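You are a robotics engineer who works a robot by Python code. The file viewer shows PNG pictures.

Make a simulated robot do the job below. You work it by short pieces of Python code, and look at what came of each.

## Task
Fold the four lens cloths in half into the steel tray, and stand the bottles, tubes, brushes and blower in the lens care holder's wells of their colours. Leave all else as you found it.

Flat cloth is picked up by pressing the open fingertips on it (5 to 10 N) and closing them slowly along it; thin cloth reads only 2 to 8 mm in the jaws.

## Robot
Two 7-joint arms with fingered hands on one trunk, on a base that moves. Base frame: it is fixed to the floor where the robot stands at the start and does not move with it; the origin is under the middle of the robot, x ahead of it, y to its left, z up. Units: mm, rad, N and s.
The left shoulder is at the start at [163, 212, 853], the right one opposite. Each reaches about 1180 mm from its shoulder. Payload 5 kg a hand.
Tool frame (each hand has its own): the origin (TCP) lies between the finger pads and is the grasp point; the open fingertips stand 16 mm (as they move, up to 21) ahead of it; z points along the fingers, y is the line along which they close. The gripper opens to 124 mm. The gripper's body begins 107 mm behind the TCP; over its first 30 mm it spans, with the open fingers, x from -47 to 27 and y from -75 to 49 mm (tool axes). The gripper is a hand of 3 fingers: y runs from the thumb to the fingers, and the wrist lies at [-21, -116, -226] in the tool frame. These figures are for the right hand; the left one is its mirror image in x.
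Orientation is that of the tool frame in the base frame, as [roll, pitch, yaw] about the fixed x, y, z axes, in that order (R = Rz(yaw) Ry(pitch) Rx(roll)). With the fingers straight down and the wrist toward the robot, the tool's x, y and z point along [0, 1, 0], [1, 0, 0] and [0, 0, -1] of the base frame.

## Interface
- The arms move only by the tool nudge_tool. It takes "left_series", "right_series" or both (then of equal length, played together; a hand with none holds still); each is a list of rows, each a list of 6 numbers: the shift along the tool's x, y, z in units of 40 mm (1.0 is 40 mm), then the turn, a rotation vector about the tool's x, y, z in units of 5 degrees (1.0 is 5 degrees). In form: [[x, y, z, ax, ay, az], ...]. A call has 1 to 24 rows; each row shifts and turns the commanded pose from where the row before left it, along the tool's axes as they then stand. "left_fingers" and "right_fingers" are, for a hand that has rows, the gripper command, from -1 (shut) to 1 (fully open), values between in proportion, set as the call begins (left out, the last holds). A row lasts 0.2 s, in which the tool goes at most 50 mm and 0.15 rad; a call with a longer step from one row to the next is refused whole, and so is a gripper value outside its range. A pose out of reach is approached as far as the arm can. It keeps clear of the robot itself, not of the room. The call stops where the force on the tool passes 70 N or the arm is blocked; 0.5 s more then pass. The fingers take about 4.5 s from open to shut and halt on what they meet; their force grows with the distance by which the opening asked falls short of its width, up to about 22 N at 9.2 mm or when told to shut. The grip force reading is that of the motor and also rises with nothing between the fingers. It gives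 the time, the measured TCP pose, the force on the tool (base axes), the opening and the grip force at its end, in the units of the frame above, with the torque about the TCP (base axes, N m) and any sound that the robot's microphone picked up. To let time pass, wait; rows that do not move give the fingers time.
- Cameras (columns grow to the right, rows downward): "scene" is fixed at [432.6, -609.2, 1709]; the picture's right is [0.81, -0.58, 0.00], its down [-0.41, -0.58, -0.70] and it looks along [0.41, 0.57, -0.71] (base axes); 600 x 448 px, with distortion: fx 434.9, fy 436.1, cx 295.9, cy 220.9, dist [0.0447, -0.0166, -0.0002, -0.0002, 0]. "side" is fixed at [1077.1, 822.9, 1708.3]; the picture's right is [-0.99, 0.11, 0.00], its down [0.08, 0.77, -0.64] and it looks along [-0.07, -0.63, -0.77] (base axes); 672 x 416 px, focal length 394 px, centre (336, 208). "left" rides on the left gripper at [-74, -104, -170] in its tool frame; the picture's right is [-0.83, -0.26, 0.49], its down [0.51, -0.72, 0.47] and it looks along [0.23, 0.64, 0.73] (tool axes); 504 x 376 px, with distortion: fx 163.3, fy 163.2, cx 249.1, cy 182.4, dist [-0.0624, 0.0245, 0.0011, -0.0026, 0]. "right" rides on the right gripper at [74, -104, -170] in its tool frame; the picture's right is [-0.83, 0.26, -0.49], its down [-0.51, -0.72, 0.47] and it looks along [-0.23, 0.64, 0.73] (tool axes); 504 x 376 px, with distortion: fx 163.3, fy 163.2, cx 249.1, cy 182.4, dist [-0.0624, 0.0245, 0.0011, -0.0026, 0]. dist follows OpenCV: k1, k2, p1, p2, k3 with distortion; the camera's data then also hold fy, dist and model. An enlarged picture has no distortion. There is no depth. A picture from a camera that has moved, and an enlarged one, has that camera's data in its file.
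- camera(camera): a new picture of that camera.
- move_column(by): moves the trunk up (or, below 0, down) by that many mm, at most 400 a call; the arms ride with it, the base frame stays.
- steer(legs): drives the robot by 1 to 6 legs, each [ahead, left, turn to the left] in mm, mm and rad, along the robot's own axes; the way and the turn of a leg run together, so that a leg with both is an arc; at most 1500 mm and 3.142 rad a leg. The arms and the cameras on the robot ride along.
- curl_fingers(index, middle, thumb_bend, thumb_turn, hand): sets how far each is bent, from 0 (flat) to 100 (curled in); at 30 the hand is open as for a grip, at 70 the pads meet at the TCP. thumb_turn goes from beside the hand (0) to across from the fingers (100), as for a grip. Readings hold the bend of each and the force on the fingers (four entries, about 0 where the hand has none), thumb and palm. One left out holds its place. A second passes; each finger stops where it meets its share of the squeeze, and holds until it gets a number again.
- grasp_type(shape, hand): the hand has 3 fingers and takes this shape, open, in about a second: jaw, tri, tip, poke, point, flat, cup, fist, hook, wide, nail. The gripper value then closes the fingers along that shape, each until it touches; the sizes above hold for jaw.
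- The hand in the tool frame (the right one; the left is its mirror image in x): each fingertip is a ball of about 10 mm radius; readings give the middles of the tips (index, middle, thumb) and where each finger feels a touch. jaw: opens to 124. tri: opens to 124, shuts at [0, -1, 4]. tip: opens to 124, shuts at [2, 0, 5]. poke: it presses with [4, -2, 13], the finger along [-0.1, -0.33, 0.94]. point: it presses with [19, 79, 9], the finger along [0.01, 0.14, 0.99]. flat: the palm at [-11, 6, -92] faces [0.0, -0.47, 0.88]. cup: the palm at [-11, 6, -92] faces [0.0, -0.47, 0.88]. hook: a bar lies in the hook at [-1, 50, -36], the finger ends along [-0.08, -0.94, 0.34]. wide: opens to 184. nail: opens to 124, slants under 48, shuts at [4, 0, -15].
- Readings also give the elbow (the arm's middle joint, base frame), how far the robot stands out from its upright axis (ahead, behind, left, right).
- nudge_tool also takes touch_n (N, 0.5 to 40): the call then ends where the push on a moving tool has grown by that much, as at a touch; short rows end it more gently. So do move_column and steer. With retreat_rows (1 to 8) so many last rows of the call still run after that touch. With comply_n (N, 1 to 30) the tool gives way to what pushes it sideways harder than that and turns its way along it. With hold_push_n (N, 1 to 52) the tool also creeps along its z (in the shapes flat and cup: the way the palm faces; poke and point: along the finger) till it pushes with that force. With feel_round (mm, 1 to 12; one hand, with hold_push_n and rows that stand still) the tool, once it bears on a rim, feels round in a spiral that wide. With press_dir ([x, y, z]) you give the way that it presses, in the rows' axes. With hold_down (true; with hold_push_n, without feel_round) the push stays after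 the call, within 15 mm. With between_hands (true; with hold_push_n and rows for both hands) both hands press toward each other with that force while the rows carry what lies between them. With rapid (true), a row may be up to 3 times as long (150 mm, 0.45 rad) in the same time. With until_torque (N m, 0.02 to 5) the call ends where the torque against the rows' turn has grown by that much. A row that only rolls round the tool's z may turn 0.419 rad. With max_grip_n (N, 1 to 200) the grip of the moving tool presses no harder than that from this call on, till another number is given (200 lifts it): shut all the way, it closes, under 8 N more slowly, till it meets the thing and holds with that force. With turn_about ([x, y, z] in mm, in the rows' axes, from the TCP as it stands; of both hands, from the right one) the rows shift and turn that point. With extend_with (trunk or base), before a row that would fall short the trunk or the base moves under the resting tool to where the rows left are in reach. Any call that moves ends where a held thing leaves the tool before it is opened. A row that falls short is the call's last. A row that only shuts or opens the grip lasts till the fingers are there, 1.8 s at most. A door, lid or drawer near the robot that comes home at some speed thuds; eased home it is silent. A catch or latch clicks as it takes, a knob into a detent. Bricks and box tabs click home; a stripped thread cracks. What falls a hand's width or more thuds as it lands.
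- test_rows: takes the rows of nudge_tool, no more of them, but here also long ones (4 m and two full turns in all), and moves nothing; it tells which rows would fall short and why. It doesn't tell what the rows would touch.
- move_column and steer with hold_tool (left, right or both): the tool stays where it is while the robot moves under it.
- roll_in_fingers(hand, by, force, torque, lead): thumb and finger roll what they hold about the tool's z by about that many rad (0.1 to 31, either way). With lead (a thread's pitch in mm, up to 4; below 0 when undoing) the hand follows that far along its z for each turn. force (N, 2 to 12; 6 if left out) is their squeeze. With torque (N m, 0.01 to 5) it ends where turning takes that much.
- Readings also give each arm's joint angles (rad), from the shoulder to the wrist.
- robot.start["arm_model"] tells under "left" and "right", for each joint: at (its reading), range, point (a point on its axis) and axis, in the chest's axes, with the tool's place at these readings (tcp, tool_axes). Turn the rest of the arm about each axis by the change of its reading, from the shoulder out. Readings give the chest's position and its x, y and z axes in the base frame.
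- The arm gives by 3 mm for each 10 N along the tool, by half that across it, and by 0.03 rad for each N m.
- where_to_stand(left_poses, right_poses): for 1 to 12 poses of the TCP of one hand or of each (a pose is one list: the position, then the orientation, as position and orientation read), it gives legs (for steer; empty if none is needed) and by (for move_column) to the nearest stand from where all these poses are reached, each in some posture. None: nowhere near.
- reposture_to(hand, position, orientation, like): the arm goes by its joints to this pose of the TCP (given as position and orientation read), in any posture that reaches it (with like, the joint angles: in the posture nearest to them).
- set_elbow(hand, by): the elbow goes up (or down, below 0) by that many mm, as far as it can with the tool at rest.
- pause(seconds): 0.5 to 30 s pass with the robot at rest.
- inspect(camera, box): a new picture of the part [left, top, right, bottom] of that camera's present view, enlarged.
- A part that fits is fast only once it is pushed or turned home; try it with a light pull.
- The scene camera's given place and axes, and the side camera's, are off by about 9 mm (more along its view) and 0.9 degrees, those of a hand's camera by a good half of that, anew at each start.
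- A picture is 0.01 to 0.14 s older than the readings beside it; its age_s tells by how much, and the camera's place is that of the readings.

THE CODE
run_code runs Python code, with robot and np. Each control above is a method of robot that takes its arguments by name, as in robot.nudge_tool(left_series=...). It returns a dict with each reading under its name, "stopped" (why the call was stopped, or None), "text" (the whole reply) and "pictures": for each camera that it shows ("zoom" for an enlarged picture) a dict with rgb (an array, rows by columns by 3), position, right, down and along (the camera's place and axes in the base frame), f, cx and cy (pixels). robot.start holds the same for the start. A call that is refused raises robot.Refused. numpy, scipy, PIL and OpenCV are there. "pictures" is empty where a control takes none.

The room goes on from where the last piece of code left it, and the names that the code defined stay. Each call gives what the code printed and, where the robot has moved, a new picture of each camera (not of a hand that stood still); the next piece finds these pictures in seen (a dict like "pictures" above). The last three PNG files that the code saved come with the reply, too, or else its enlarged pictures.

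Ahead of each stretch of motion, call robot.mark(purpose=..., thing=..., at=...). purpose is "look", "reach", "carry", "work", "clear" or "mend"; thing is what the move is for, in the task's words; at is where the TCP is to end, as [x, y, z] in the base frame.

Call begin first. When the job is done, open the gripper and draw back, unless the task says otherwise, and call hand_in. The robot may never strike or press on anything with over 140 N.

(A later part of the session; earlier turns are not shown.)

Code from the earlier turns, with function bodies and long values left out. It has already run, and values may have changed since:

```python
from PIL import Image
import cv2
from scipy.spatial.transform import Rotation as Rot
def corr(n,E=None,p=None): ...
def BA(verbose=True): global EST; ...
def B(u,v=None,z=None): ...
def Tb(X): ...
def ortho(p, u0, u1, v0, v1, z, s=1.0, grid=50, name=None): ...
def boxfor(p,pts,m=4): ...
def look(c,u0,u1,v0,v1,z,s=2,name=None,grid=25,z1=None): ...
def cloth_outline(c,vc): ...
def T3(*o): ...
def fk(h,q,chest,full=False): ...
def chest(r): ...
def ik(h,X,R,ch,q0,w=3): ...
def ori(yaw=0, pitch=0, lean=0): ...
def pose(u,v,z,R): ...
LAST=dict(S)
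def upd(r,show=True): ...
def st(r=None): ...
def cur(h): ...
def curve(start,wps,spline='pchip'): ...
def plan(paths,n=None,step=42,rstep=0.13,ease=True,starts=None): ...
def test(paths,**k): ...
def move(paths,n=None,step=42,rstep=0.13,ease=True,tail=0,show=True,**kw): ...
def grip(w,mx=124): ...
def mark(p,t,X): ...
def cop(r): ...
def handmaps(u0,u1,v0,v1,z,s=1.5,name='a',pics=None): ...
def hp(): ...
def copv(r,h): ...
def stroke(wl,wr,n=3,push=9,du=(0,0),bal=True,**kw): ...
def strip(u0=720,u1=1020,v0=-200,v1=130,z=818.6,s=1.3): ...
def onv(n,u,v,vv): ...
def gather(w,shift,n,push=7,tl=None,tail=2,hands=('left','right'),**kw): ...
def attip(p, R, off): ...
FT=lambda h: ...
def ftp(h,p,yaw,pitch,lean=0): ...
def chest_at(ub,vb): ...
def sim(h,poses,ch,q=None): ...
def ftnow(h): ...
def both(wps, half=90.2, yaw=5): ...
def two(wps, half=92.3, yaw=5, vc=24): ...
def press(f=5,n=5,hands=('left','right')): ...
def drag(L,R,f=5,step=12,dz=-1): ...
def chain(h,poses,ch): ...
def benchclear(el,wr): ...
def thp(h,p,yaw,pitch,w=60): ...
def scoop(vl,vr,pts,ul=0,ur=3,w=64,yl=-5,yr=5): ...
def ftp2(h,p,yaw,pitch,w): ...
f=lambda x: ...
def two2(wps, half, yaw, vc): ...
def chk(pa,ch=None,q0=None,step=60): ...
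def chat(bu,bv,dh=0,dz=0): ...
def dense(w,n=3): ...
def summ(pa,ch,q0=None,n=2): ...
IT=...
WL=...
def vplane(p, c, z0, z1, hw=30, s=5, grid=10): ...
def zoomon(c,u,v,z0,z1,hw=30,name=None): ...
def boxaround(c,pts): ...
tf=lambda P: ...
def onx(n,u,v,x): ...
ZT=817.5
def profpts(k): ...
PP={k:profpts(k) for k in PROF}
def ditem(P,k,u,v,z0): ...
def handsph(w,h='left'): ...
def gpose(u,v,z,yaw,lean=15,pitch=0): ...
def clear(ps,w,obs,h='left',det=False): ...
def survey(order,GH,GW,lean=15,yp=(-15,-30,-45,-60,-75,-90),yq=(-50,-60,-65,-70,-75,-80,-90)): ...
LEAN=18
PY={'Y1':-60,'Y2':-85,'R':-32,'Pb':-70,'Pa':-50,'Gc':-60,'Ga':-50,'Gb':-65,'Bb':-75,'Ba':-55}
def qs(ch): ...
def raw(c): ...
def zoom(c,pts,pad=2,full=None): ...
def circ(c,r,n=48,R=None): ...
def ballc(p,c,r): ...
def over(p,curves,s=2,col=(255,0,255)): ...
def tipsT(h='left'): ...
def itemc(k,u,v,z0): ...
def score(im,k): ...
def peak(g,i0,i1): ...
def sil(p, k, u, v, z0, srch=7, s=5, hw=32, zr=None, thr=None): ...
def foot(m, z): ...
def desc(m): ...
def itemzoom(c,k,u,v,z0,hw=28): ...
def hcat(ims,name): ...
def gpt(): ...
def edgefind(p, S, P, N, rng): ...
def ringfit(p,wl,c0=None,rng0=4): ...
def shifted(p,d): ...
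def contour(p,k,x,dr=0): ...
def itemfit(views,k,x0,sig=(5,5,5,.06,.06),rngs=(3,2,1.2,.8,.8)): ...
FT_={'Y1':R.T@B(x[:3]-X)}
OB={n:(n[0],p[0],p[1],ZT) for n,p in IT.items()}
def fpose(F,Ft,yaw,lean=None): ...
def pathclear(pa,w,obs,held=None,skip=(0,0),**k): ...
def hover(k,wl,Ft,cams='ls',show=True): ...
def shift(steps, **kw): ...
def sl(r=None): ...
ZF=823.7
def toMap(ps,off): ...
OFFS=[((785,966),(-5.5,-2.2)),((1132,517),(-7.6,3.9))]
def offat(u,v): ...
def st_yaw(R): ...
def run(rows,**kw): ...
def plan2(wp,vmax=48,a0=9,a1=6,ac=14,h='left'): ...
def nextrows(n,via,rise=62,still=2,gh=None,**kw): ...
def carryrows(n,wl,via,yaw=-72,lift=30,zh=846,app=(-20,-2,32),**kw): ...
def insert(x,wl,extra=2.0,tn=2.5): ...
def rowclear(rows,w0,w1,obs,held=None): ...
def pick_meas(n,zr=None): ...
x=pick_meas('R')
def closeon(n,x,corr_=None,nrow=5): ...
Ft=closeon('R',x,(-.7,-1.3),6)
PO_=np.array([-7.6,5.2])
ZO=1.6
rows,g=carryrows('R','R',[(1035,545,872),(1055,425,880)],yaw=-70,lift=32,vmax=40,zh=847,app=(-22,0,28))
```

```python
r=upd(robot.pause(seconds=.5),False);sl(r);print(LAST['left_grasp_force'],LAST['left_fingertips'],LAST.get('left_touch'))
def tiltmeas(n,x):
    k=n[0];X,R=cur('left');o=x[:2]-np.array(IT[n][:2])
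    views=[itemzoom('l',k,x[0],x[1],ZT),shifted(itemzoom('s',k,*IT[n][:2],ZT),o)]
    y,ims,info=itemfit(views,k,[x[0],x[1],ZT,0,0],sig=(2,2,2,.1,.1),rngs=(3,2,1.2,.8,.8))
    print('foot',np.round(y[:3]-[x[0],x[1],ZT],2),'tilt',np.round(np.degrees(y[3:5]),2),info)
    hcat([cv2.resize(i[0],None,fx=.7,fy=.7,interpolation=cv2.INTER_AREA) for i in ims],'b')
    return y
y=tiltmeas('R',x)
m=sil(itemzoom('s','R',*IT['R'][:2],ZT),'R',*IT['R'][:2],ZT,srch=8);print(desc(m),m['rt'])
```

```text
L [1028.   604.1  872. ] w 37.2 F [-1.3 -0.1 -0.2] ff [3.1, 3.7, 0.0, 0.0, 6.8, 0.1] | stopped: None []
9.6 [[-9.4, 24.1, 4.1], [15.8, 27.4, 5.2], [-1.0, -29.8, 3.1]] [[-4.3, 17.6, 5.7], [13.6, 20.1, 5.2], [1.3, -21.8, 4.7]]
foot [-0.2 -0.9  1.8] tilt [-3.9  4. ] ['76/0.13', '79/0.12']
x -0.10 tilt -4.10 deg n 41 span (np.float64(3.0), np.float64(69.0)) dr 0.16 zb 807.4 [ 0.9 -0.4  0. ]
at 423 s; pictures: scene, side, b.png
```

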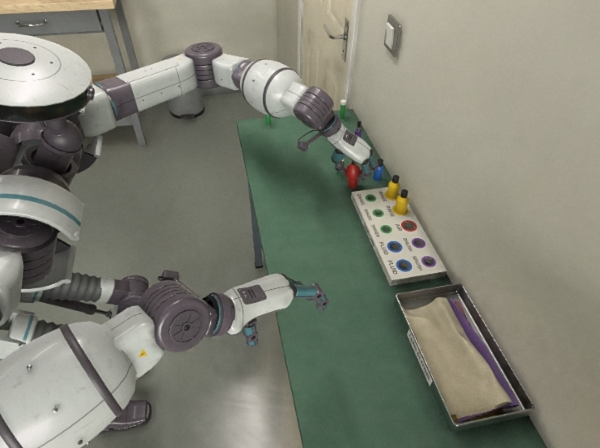

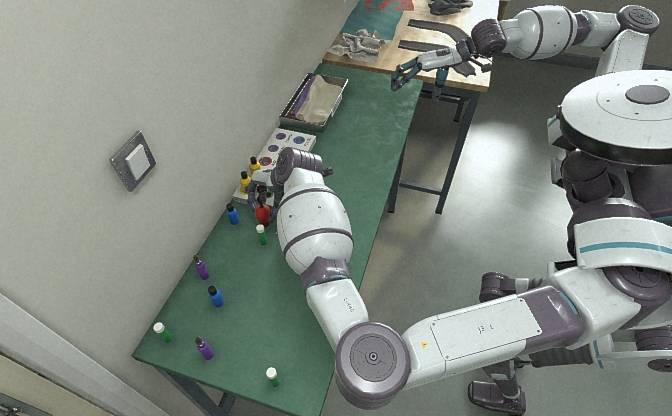

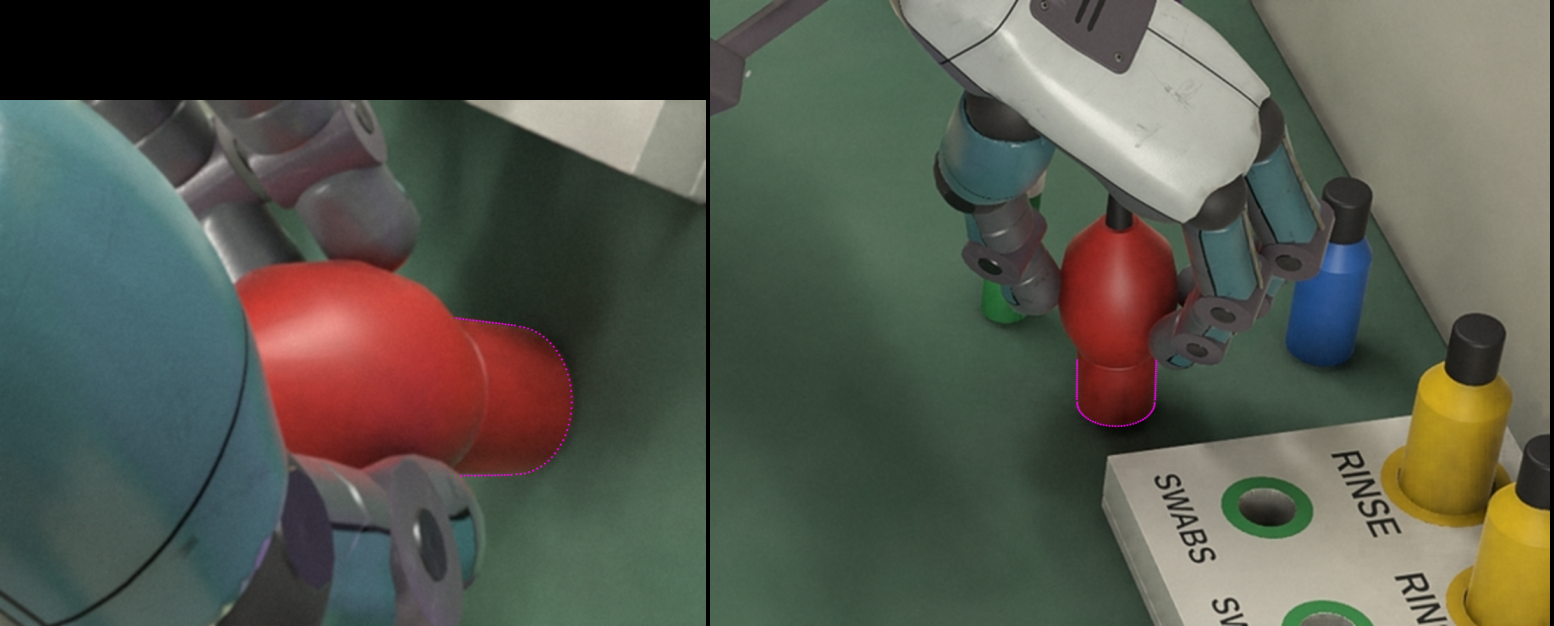

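```python
AT={}
def setaxis(n,tilt):
    a=np.array([tilt[0],tilt[1],1.]);AT[n]=cur('left')[1].T@B(a/np.linalg.norm(a))
def upright(R,At):
    a=R@At;c=np.cross(a,[0,0,1.]);s=np.linalg.norm(c)
    return R if s<1e-9 else Rot.from_rotvec(c/s*np.arcsin(s)).as_matrix()@R
def fpose2(F,n,yaw):
    R=ori(yaw,0,LEAN)
    if n in AT: R=upright(R,AT[n])
    return (np.array(F,float)-Tb(R@FT_[n]),R)
def carryrows(n,wl,via,yaw=-72,lift=30,zh=846,app=(-20,-2,32),**kw):
    Ft=FT_[n];X,R=cur('left');W=np.array(WL[wl])+PO_;y0=st_yaw(R)
    wp=[(X+[0,0,lift],R)]
    for i,p in enumerate(via): wp.append(fpose2(p,n,y0+(yaw-y0)*(i+1)/len(via)))
    wp+=[fpose2((W[0]+app[0],W[1]+app[1],zh-ZO+app[2]),n,yaw),fpose2((W[0]-1,W[1],zh-ZO+10),n,yaw),fpose2((W[0],W[1],zh-ZO),n,yaw)]
    return plan2(wp,**kw),wp[-1]
setaxis('R',np.radians([-3.3,3.4]))
X,R=cur('left');FT_['R']=Ft=R.T@B(y[:3]-[0,0,.8]-X);print(Ft)
rows,g=carryrows('R','R',[(1035,545,872),(1055,425,880)],yaw=-70,lift=34,vmax=40,zh=848,app=(-22,0,28))
d=rowclear(rows,38,38,OB,('R',Ft))
print(clear(toMap((g[0]-[0,0,24],g[1]),PO_),52,OB,det=True))
mark('carry','blower',g[0]-[0,0,24])
r=run(rows)
x,F,dl=hover('R','R',Ft)
```

```text
[-12.1   1.7  52.3]
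14 rows; hand {'wall': (16, 13), 'wY2': (22, 13)} held (29, 'wY2', 13)
{'wall': np.float64(7.0281641323751955), 'table': np.float64(38.09977224562567), 'holder': np.float64(14.599772245625672), 'Ga': np.float64(546.0058718171294), 'Gb': np.float64(502.11848287315786), 'Gc': np.float64(231.81584779239355), 'Ba': np.float64(393.49315222333905), 'Bb': np.float64(179.7305726208518), 'Pa': np.float64(498.98120375800477), 'Pb': np.float64(343.0787150077569), 'wY1': np.float64(69.8084303944387), 'wY2': np.float64(10.328917328482245)}
L [1121.3  388.7  901.4] w 34.0 F [-1.2 -0.4 -0.1] ff [5.2, 5.1, 0.0, 0.0, 9.8, 0.0] | stopped: None []
l ring [-7.   5.5] r 21.51 n 66 sd 0.05
s ring [0.3 0.4] r 21.57 n 67 sd 0.08
foot-well [ 2.6 -0.9] z 848.0 tilt deg [-1.1  0.9] dr [ 0.  -0.1] ['65/0.08', '46/0.06'] | predicted [ 1.1 -0.1] 848.1
at 426 s; pictures: scene, left, side, a.png
```

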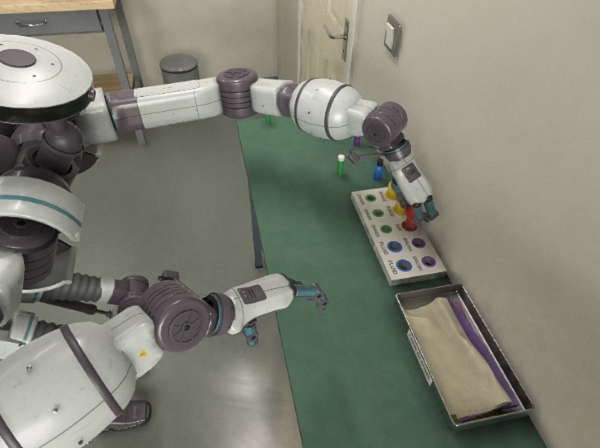

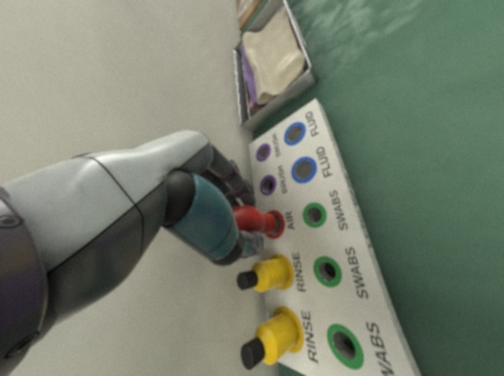

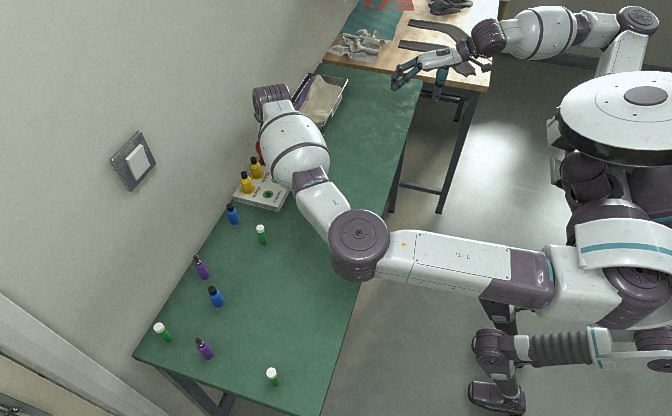

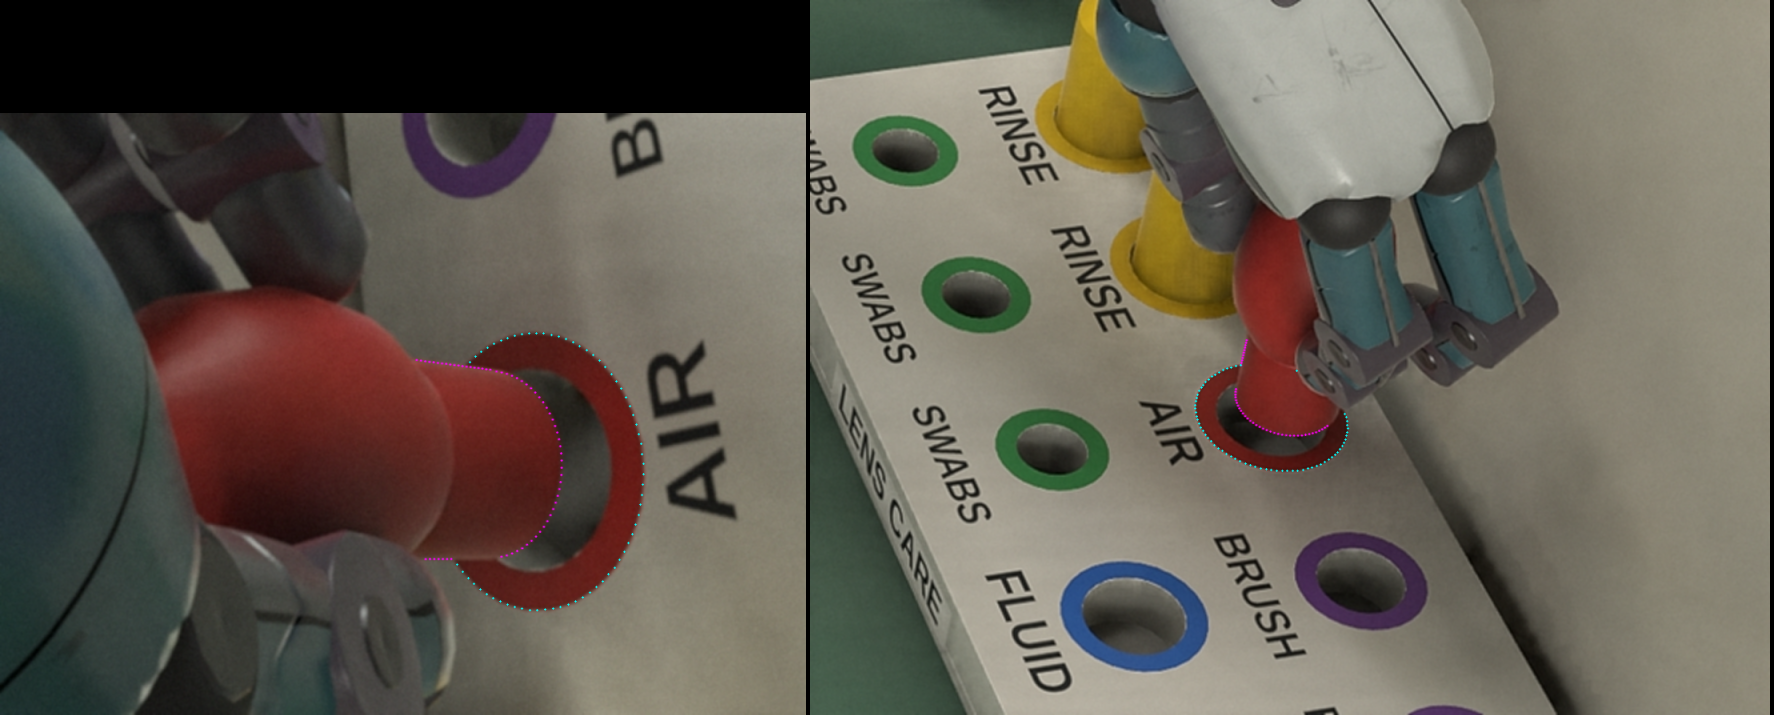

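```python
zf=insert(x,'R')
Image.fromarray(zoom('s',[(1132+a,388+b,z) for a in(-40,40) for b in(-40,40) for z in(838,930)])['rgb']).save('a.png')
OB['wR']=('R',*WL['R'],ZF);OFFS.append(((1132,388),(-7.2,5.4)))
rows,g=nextrows('Pb',[(1110,470,985),(1100,680,985)],rise=84,still=2)
print(np.round([np.linalg.norm(r[:3])*40 for r in rows]))
d=rowclear(rows,34,50,OB)
```

```text
L [1118.2  390.2  877.7] w 34.0 F [-0.9 -0.6  0.7] ff [5.3, 5.3, 0.1, 0.1, 10.1, 0.0] | stopped: stopped in row 8 (left hand): the force on the tool changed by as much as was asked; the commanded pose now lies on the row's line, as far along as the tool got []
moved [ -3.1   1.4 -23.7] wanted [-2.6  0.9] foot z 824.3
[ 0.  0.  9. 17. 25. 33. 40. 46. 46. 46. 46. 46. 46. 43. 38. 32. 27. 21. 16. 11.  5.]
21 rows; hand {'wall': (9, 1), 'holder': (17, 1), 'wY2': (11, 2), 'wR': (0, 0), 'Pb': (14, 18), 'Ba': (17, 20)} held
at 428 s; pictures: scene, left, side, a.png
```

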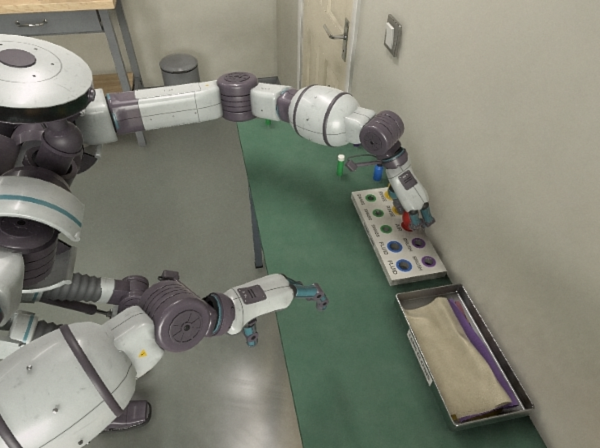

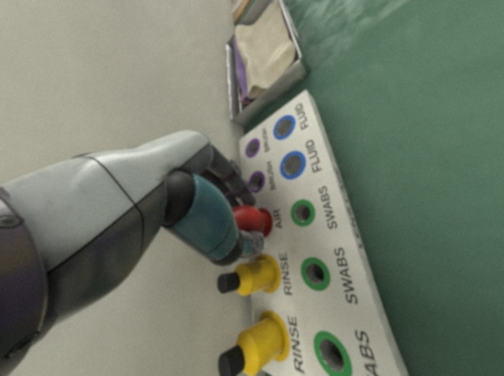

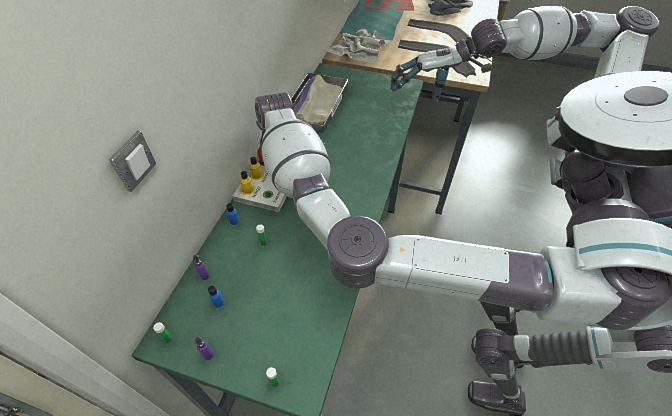

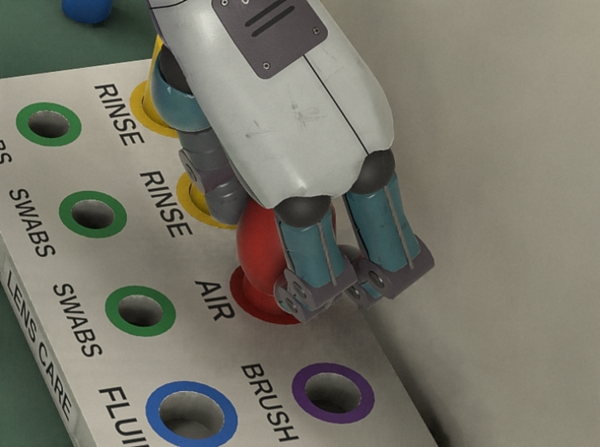

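```python
print(robot.test_rows(left_series=rows)['text'].split('\n')[0])
mark('reach','purple brush',g[0])
r=run(rows,left_fingers=grip(50))
x=pick_meas('Pb')
def comp(x):
    X,R=cur('left');d=R.T@B(np.r_[x[:2]-gpt()[:2],0]);print('foot-grip in tool x,y: %.1f %.1f'%(d[0]/np.cos(np.radians(LEAN)),d[1]))
comp(x);print(LAST['left_fingertips'])
```

```text
every row is in reach
L [1101.9  810.5  870.6] w 48.3 F [-1.2 -0.7 -0.3] ff [0.0, 0.1, 0.0, 0.0, 0.0, 0.0] | stopped: None []
Pb foot-map [-6.4  2. ] foot-grip [0.1 0.1] dr 0.11 ['145/0.06'] grip z 50.1
foot-grip in tool x,y: 0.1 -0.1
[[-9.3, 34.7, 4.9], [16.1, 33.5, 5.1], [0.2, -36.6, 3.4]]
at 434 s; pictures: scene, left, side, a.png
```

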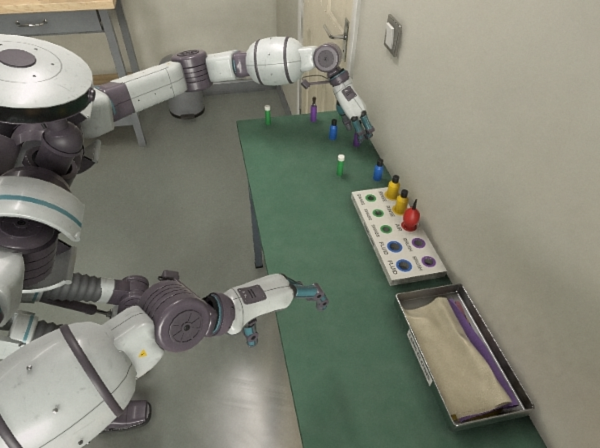

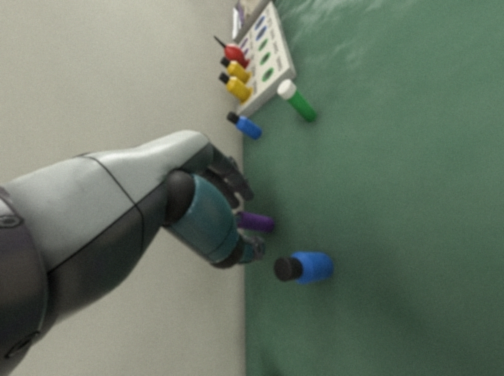

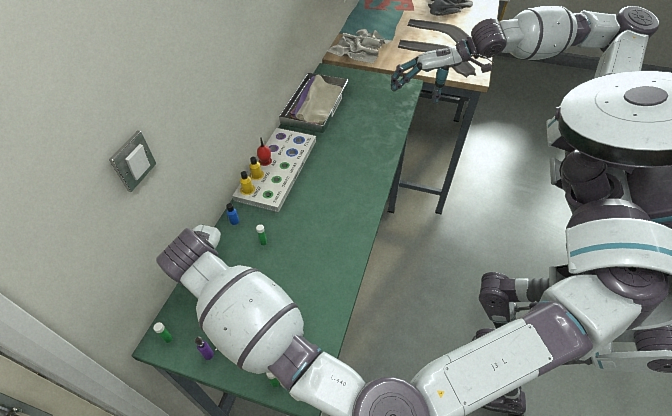

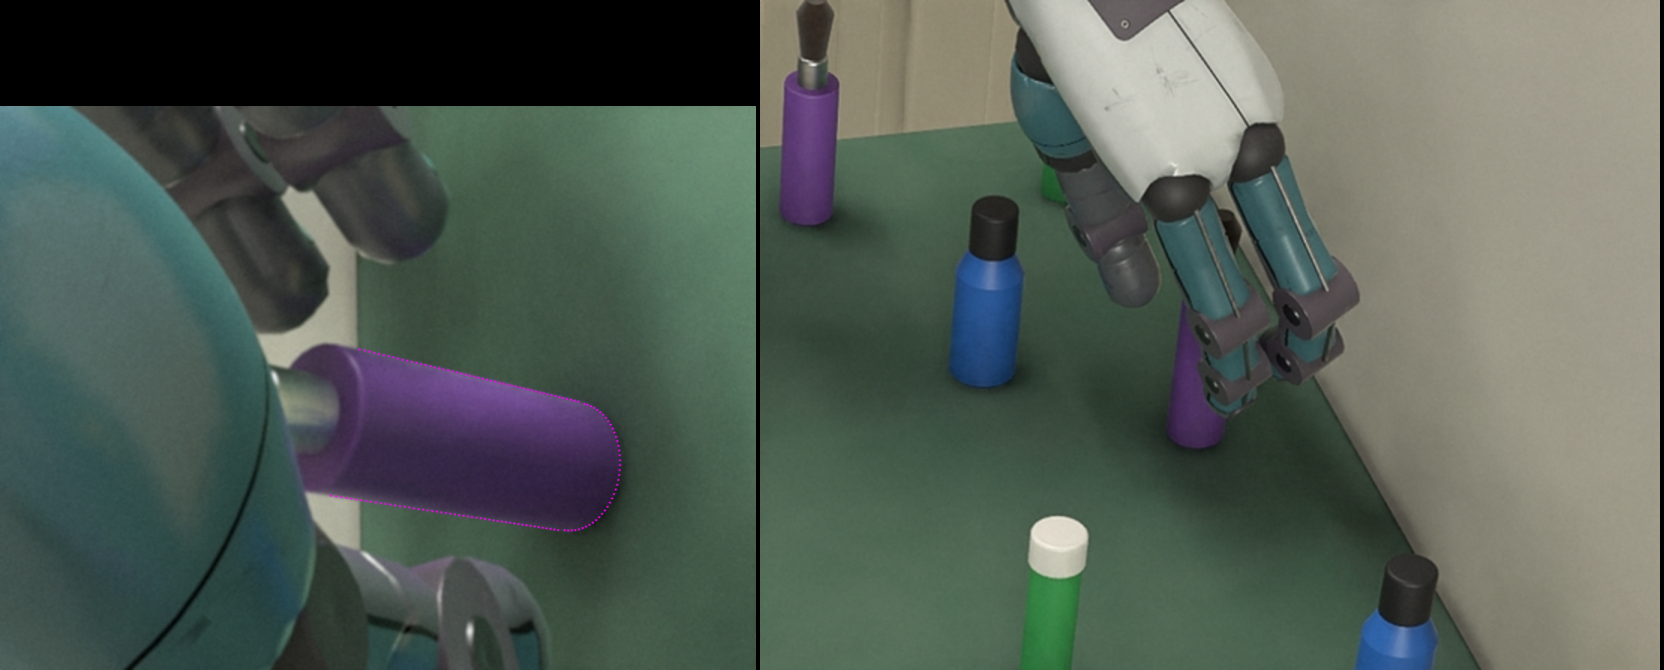

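```python
OFFS.append(((1114,810),(-6.4,2.0)))
Ft=closeon('Pb',x,(.5,-1.3),8);OB.pop('Pb');print(LAST['left_fingertips'])
y=tiltmeas('Pb',x)
```

```text
L [1102.7  809.4  870.1] w 11.4 F [-1.4 -0.4  0.1] ff [4.0, 4.7, 0.0, 0.0, 6.1, 0.0] | stopped: None []
[[-2.1, 4.5, 5.8], [11.4, 8.3, 3.6], [2.8, -12.7, 4.2]]
after closing: foot moved [3.2 1.7] tilt [-0.1 -0. ] ['81/0.06']
Ft [-7.3 -1.1 52.9]
[[-8.5, 8.5, 4.0], [14.7, 15.1, 4.8], [0.0, -20.2, 2.3]]
foot [2.8 2.1 2. ] tilt [-2.9  1.2] ['61/0.16', '95/0.09']
at 436 s; pictures: scene, left, side, b.png
```

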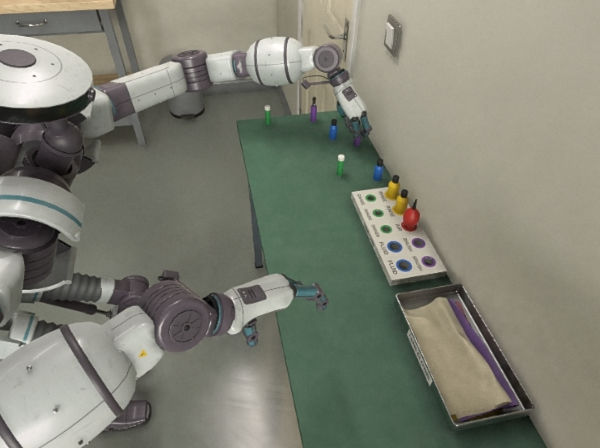

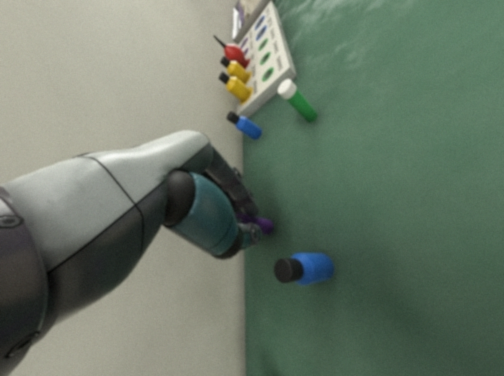

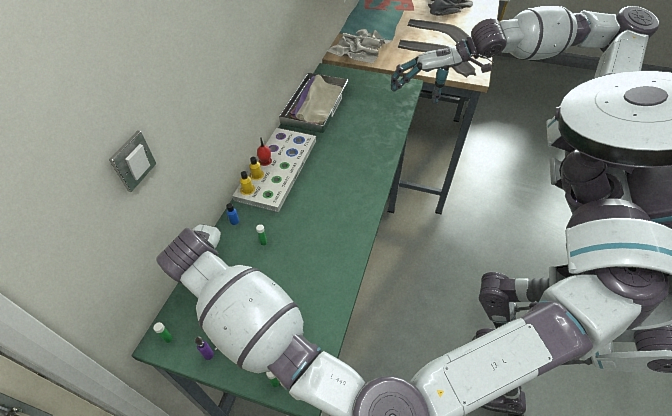

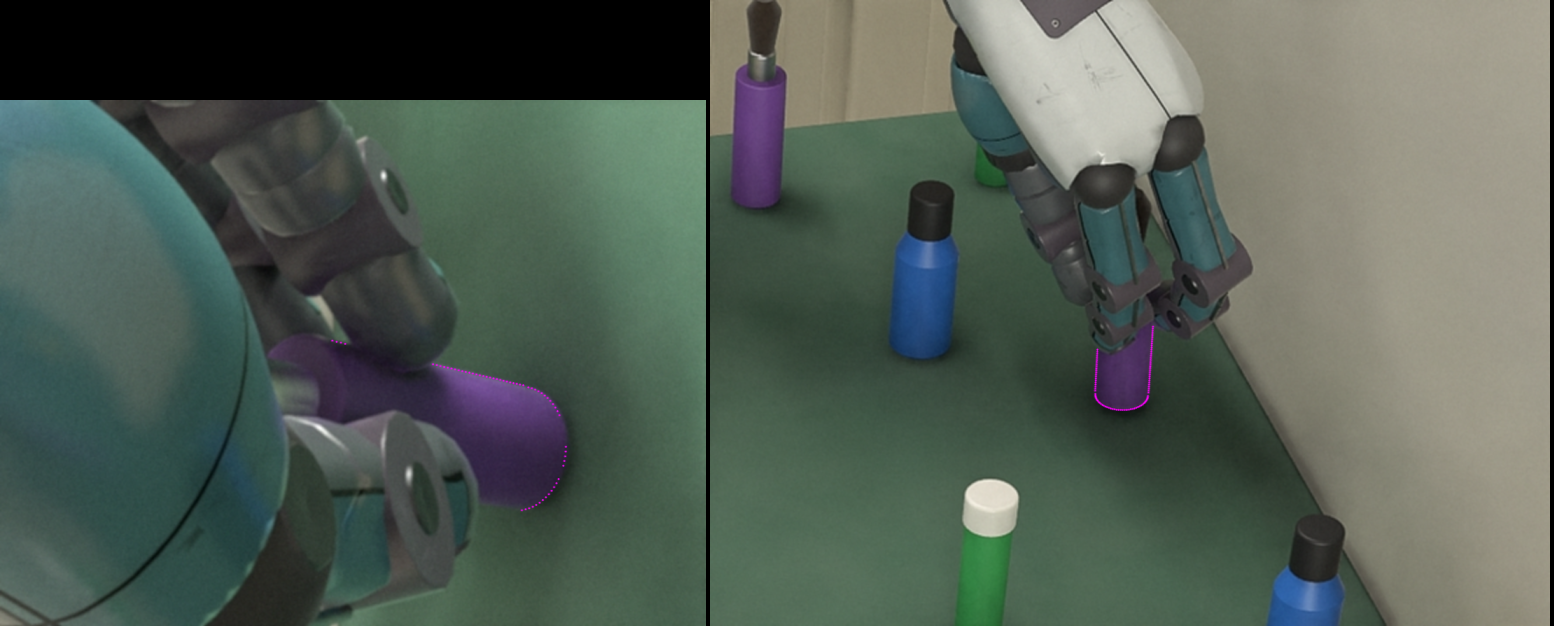

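```python
def sethold(n,y,dz=-1.0):
    setaxis(n,y[3:5]);X,R=cur('left');FT_[n]=R.T@B(y[:3]+[0,0,dz]-X);print('Ft',np.round(FT_[n],1));return FT_[n]
Ft=sethold('Pb',y)
PO_=np.array([-7.5,5.8]);ZO=1.0
rows,g=carryrows('Pb','P1',[(1078,700,908),(1055,480,905),(1072,350,892)],yaw=-68,lift=36,vmax=46,zh=848,app=(-20,0,28))
d=rowclear(rows,14,14,OB,('P',Ft))
print({k:round(v) for k,v in clear(toMap((g[0]-[0,0,24],g[1]),PO_),26,OB,det=True).items() if v<30})
```

```text
Ft [-7.1 -1.6 51.9]
19 rows; hand {'wall': (11, 18), 'wR': (23, 18)} held (31, 'wR', 13)
{'wall': 9, 'holder': 16, 'wR': 15}
at 436 s; pictures: none, as the robot has not moved
```

```python
mark('carry','purple brush',g[0]-[0,0,24])
r=run(rows)
TOFF=np.array([-7,5.5]);x,F,dl=hover('P','P1',Ft)
```

```text
L [1120.6  322.   899.3] w 10.6 F [-1.  -0.5  0.1] ff [2.6, 7.4, 0.0, 0.1, 7.2, 0.0] | stopped: None []
l ring [-6.6  6.4] r 18.02 n 71 sd 0.06
s ring [0.2 0.6] r 18.06 n 73 sd 0.09
foot-well [ 1.6 -0.4] z 847.9 tilt deg [-1.7 -1.5] dr [ 0.1 -0.1] ['61/0.08', '68/0.13'] | predicted [ 0.2 -1.5] 847.4
at 440 s; pictures: scene, left, side, a.png
```

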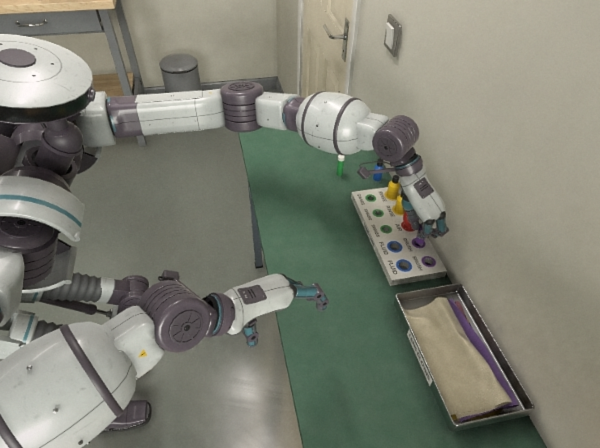

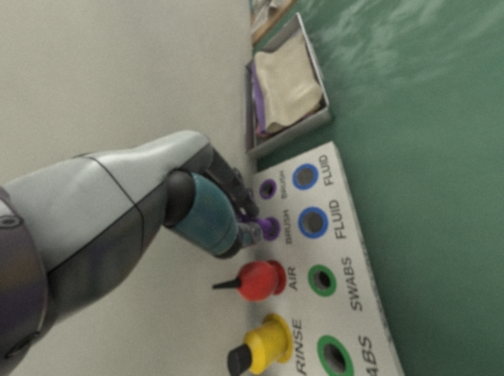

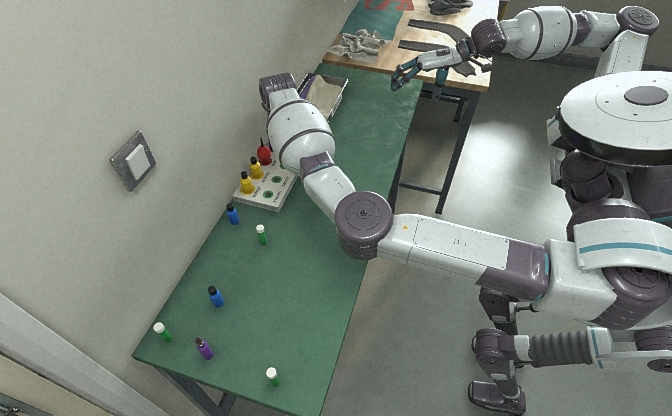

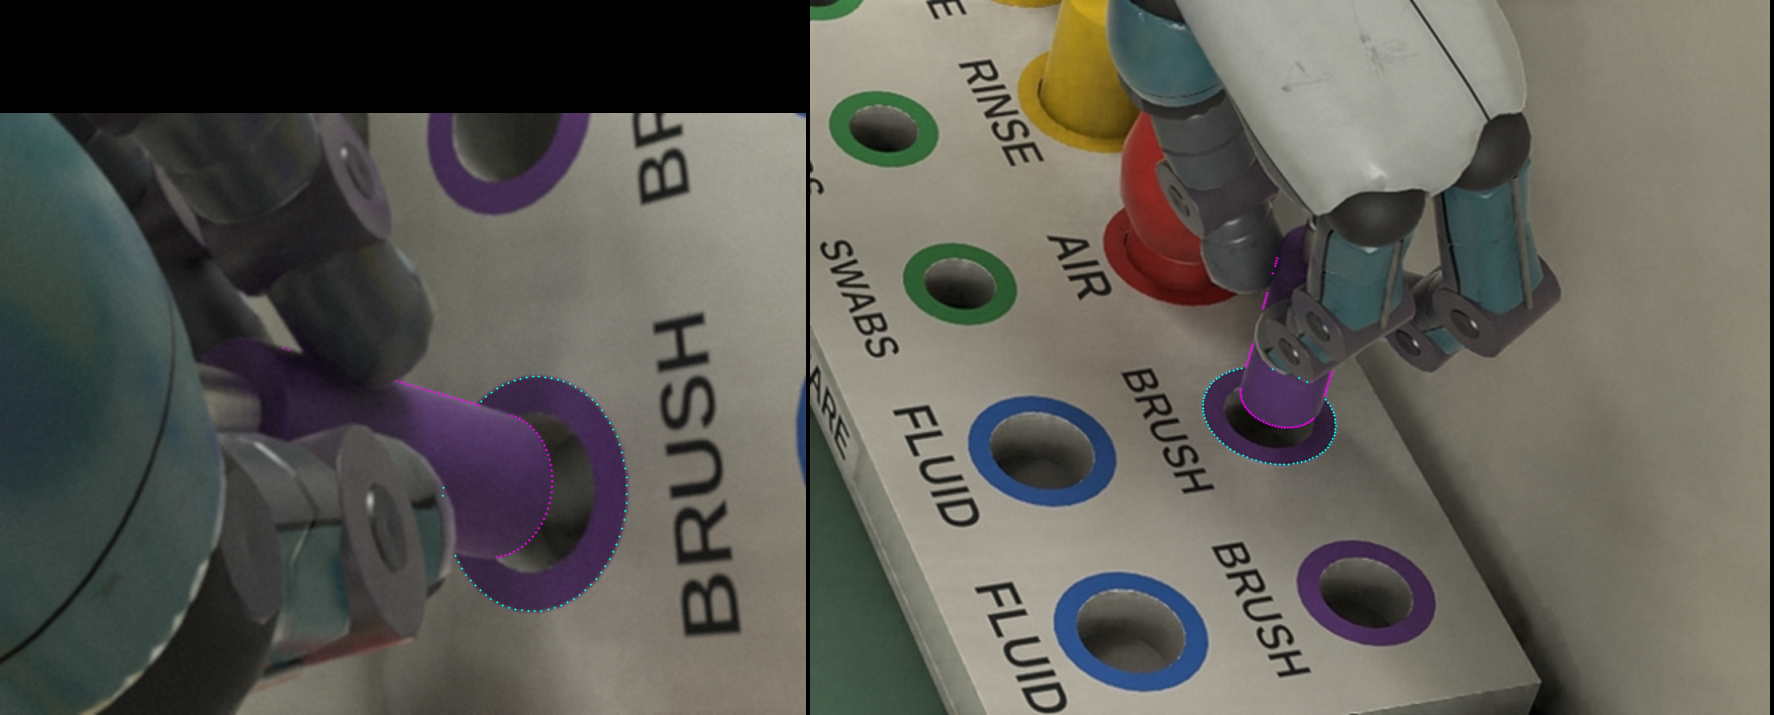

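```python
def insert(x,wl,extra=2.0,tn=2.5):
    e=x[:2]-WL[wl];X0=cur('left')[0];above=x[2]-841;t=-x[3:5]*.5
    d1=max(min(above-2.5,5),0.5);steps=[[-e[0],-e[1],-d1]];rest=x[2]-d1-ZF+extra
    steps.append([0,0,-2.5]);rest-=2.5;n=int(np.ceil((rest-4)/4.6));h=(rest-4)/n;steps+=[[t[0]*h,t[1]*h,-h]]*n+[[0,0,-2]]*2
    r=shift(steps,touch_n=tn);sl(r);d=cur('left')[0]-X0;print('moved',np.round(d,2),'wanted',np.round(-e,2),'foot z %.1f'%(x[2]+d[2]))
    Image.fromarray(zoom('s',[(WL[wl][0]+a,WL[wl][1]+b,z) for a in(-40,40) for b in(-40,40) for z in(838,930)])['rgb']).save('a.png')
    return x[2]+d[2]
zf=insert(x,'P1')
OB['wP1']=('P',*WL['P1'],ZF);OFFS.append(((1132,323),(-6.9,6.2)))
PY['Pa']=-60
rows,g=nextrows('Pa',[(1060,390,965),(1010,800,962)],rise=64,still=2,vmax=49.5,a0=10,a1=7)
print(np.round([np.linalg.norm(r[:3])*40 for r in rows]))
d=rowclear(rows,11,46,OB)
```

```text
L [1119.3  323.1  875.3] w 10.1 F [-0.8 -0.4  2.5] ff [2.5, 7.7, 0.0, 0.0, 7.5, 0.1] | stopped: None []
moved [ -1.3   1.1 -24. ] wanted [-1.6  0.4] foot z 823.9
[ 0.  0. 10. 20. 30. 37. 48. 49. 49. 49. 49. 49. 49. 49. 49. 49. 49. 48. 41. 29. 27. 20. 13.  6.]
24 rows; hand {'wall': (8, 3), 'holder': (17, 1), 'wR': (14, 1), 'wP1': (-2, 0), 'Pa': (11, 22)} held
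at 442 s; pictures: scene, left, side, a.png
```

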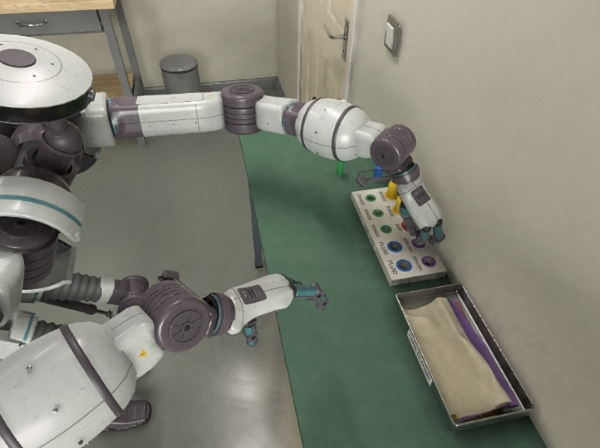

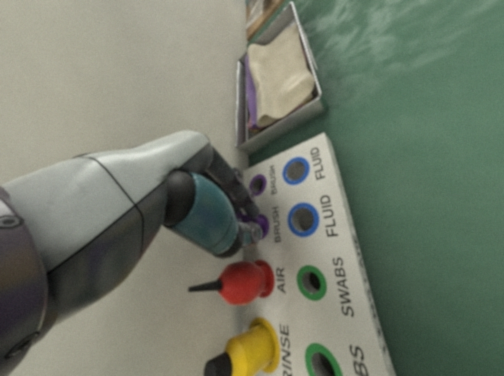

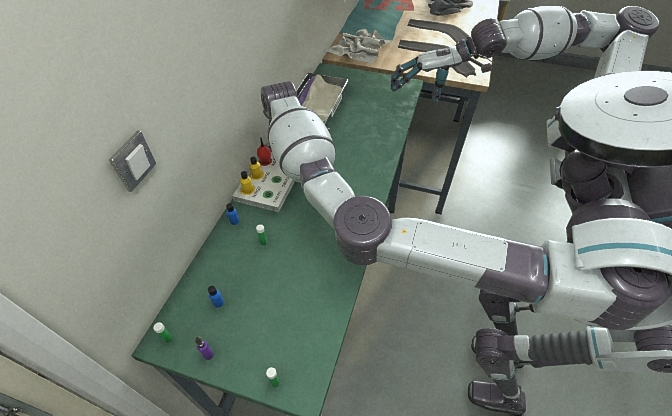

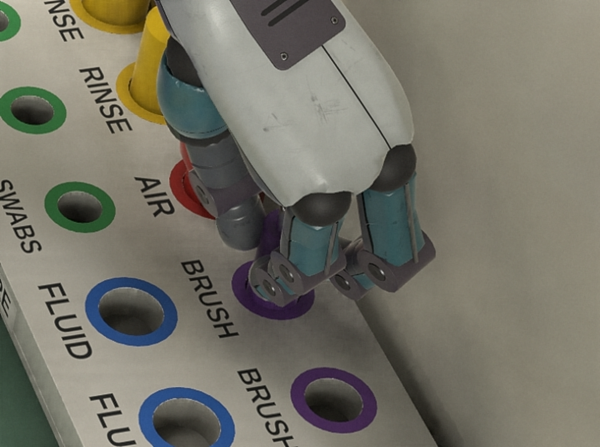

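```python
print(robot.test_rows(left_series=rows)['text'].split('\n')[0])
mark('reach','second purple brush',g[0])
r=run(rows,left_fingers=grip(46))
x=pick_meas('Pa');comp(x);print(LAST['left_fingertips'])
```

```text
every row is in reach
L [991.9 984.3 872.3] w 46.2 F [-1.1 -0.4  0.3] ff [0.0, 0.0, 0.1, 0.0, 0.0, 0.0] | stopped: None []
Pa foot-map [-6.5  0.8] foot-grip [0.2 0.8] dr 0.13 ['145/0.04'] grip z 51.8
foot-grip in tool x,y: 0.6 -0.5
[[-8.6, 31.7, 5.3], [15.8, 32.9, 4.8], [-0.8, -33.5, 2.9]]
at 448 s; pictures: scene, left, side, a.png
```

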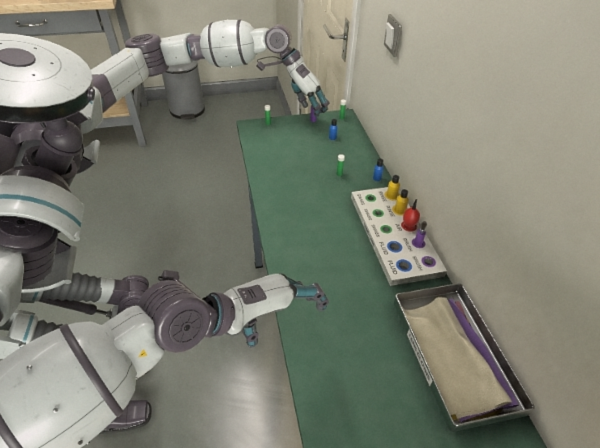

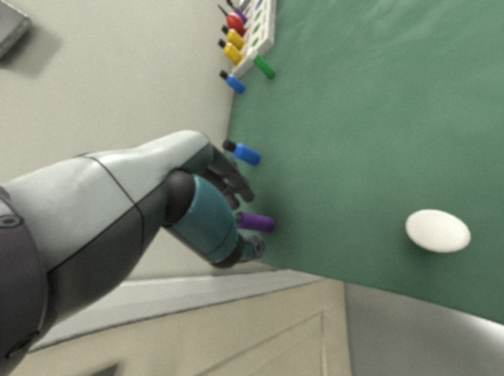

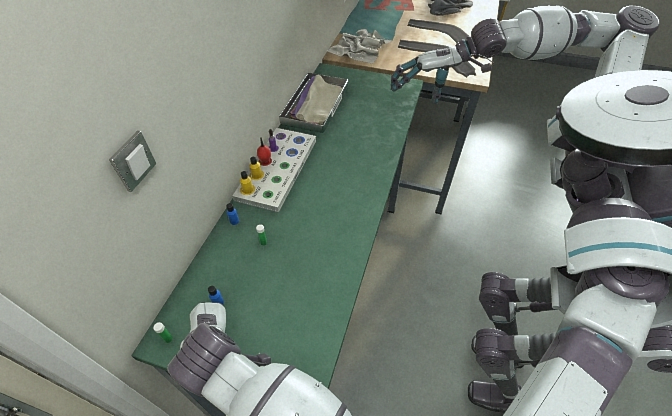

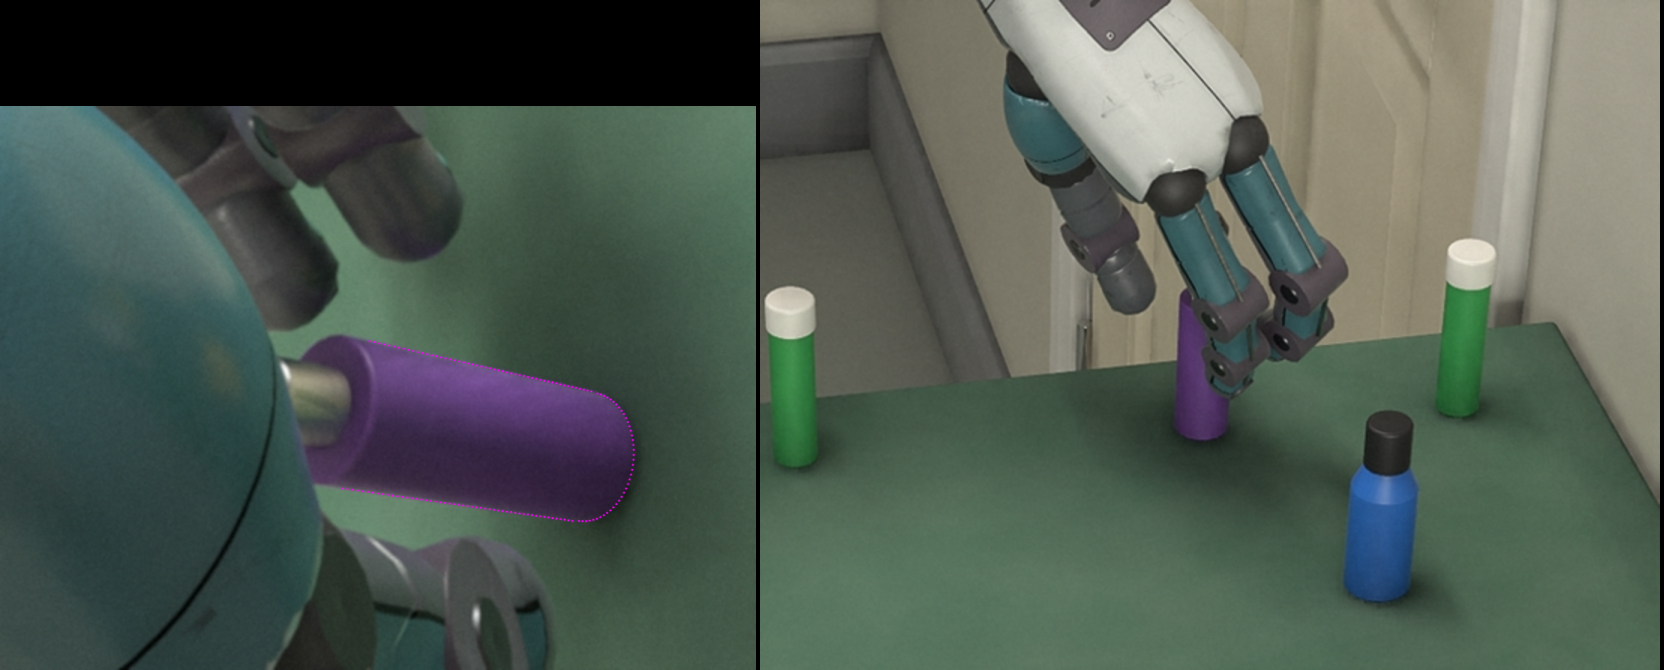

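```python
OFFS.append(((1004,987),(-6.5,.8)))
Ft=closeon('Pa',x,(2.6,.5),7);OB.pop('Pa');print(LAST['left_fingertips'])
y=tiltmeas('Pa',x)
Ft=sethold('Pa',y)
PO_=np.array([-7.4,6.4])
rows,g=carryrows('Pa','P2',[(965,850,900),(955,560,895),(1040,290,885)],yaw=-70,lift=34,vmax=49.5,zh=848,app=(-20,0,28),a0=10,a1=7)
d=rowclear(rows,14,14,OB,('P',Ft))
print({k:round(v) for k,v in clear(toMap((g[0]-[0,0,24],g[1]),PO_),26,OB,det=True).items() if v<30})
```

```text
L [994.3 984.9 872.6] w 9.9 F [-1.  -0.7  1. ] ff [3.7, 5.1, 0.0, 0.1, 8.1, 0.1] | stopped: None []
[[-3.0, 5.6, 7.3], [11.0, 6.5, 5.0], [2.0, -11.8, 3.8]]
after closing: foot moved [0.4 1. ] tilt [0.1 2.2] ['91/0.06']
Ft [-12.4  -1.1  53.9]
[[-7.8, 11.3, 5.1], [16.2, 13.1, 5.2], [-1.2, -18.8, 3.8]]
foot [-0.5  1.2  2.4] tilt [-1.4  2.6] ['66/0.15', '109/0.11']
Ft [-12.6  -1.7  52.4]
23 rows; hand {'wall': (14, 21)} held (33, 'Gc', 9)
{'wall': 9, 'holder': 17, 'wP1': 23}
at 450 s; pictures: scene, left, side, b.png
```

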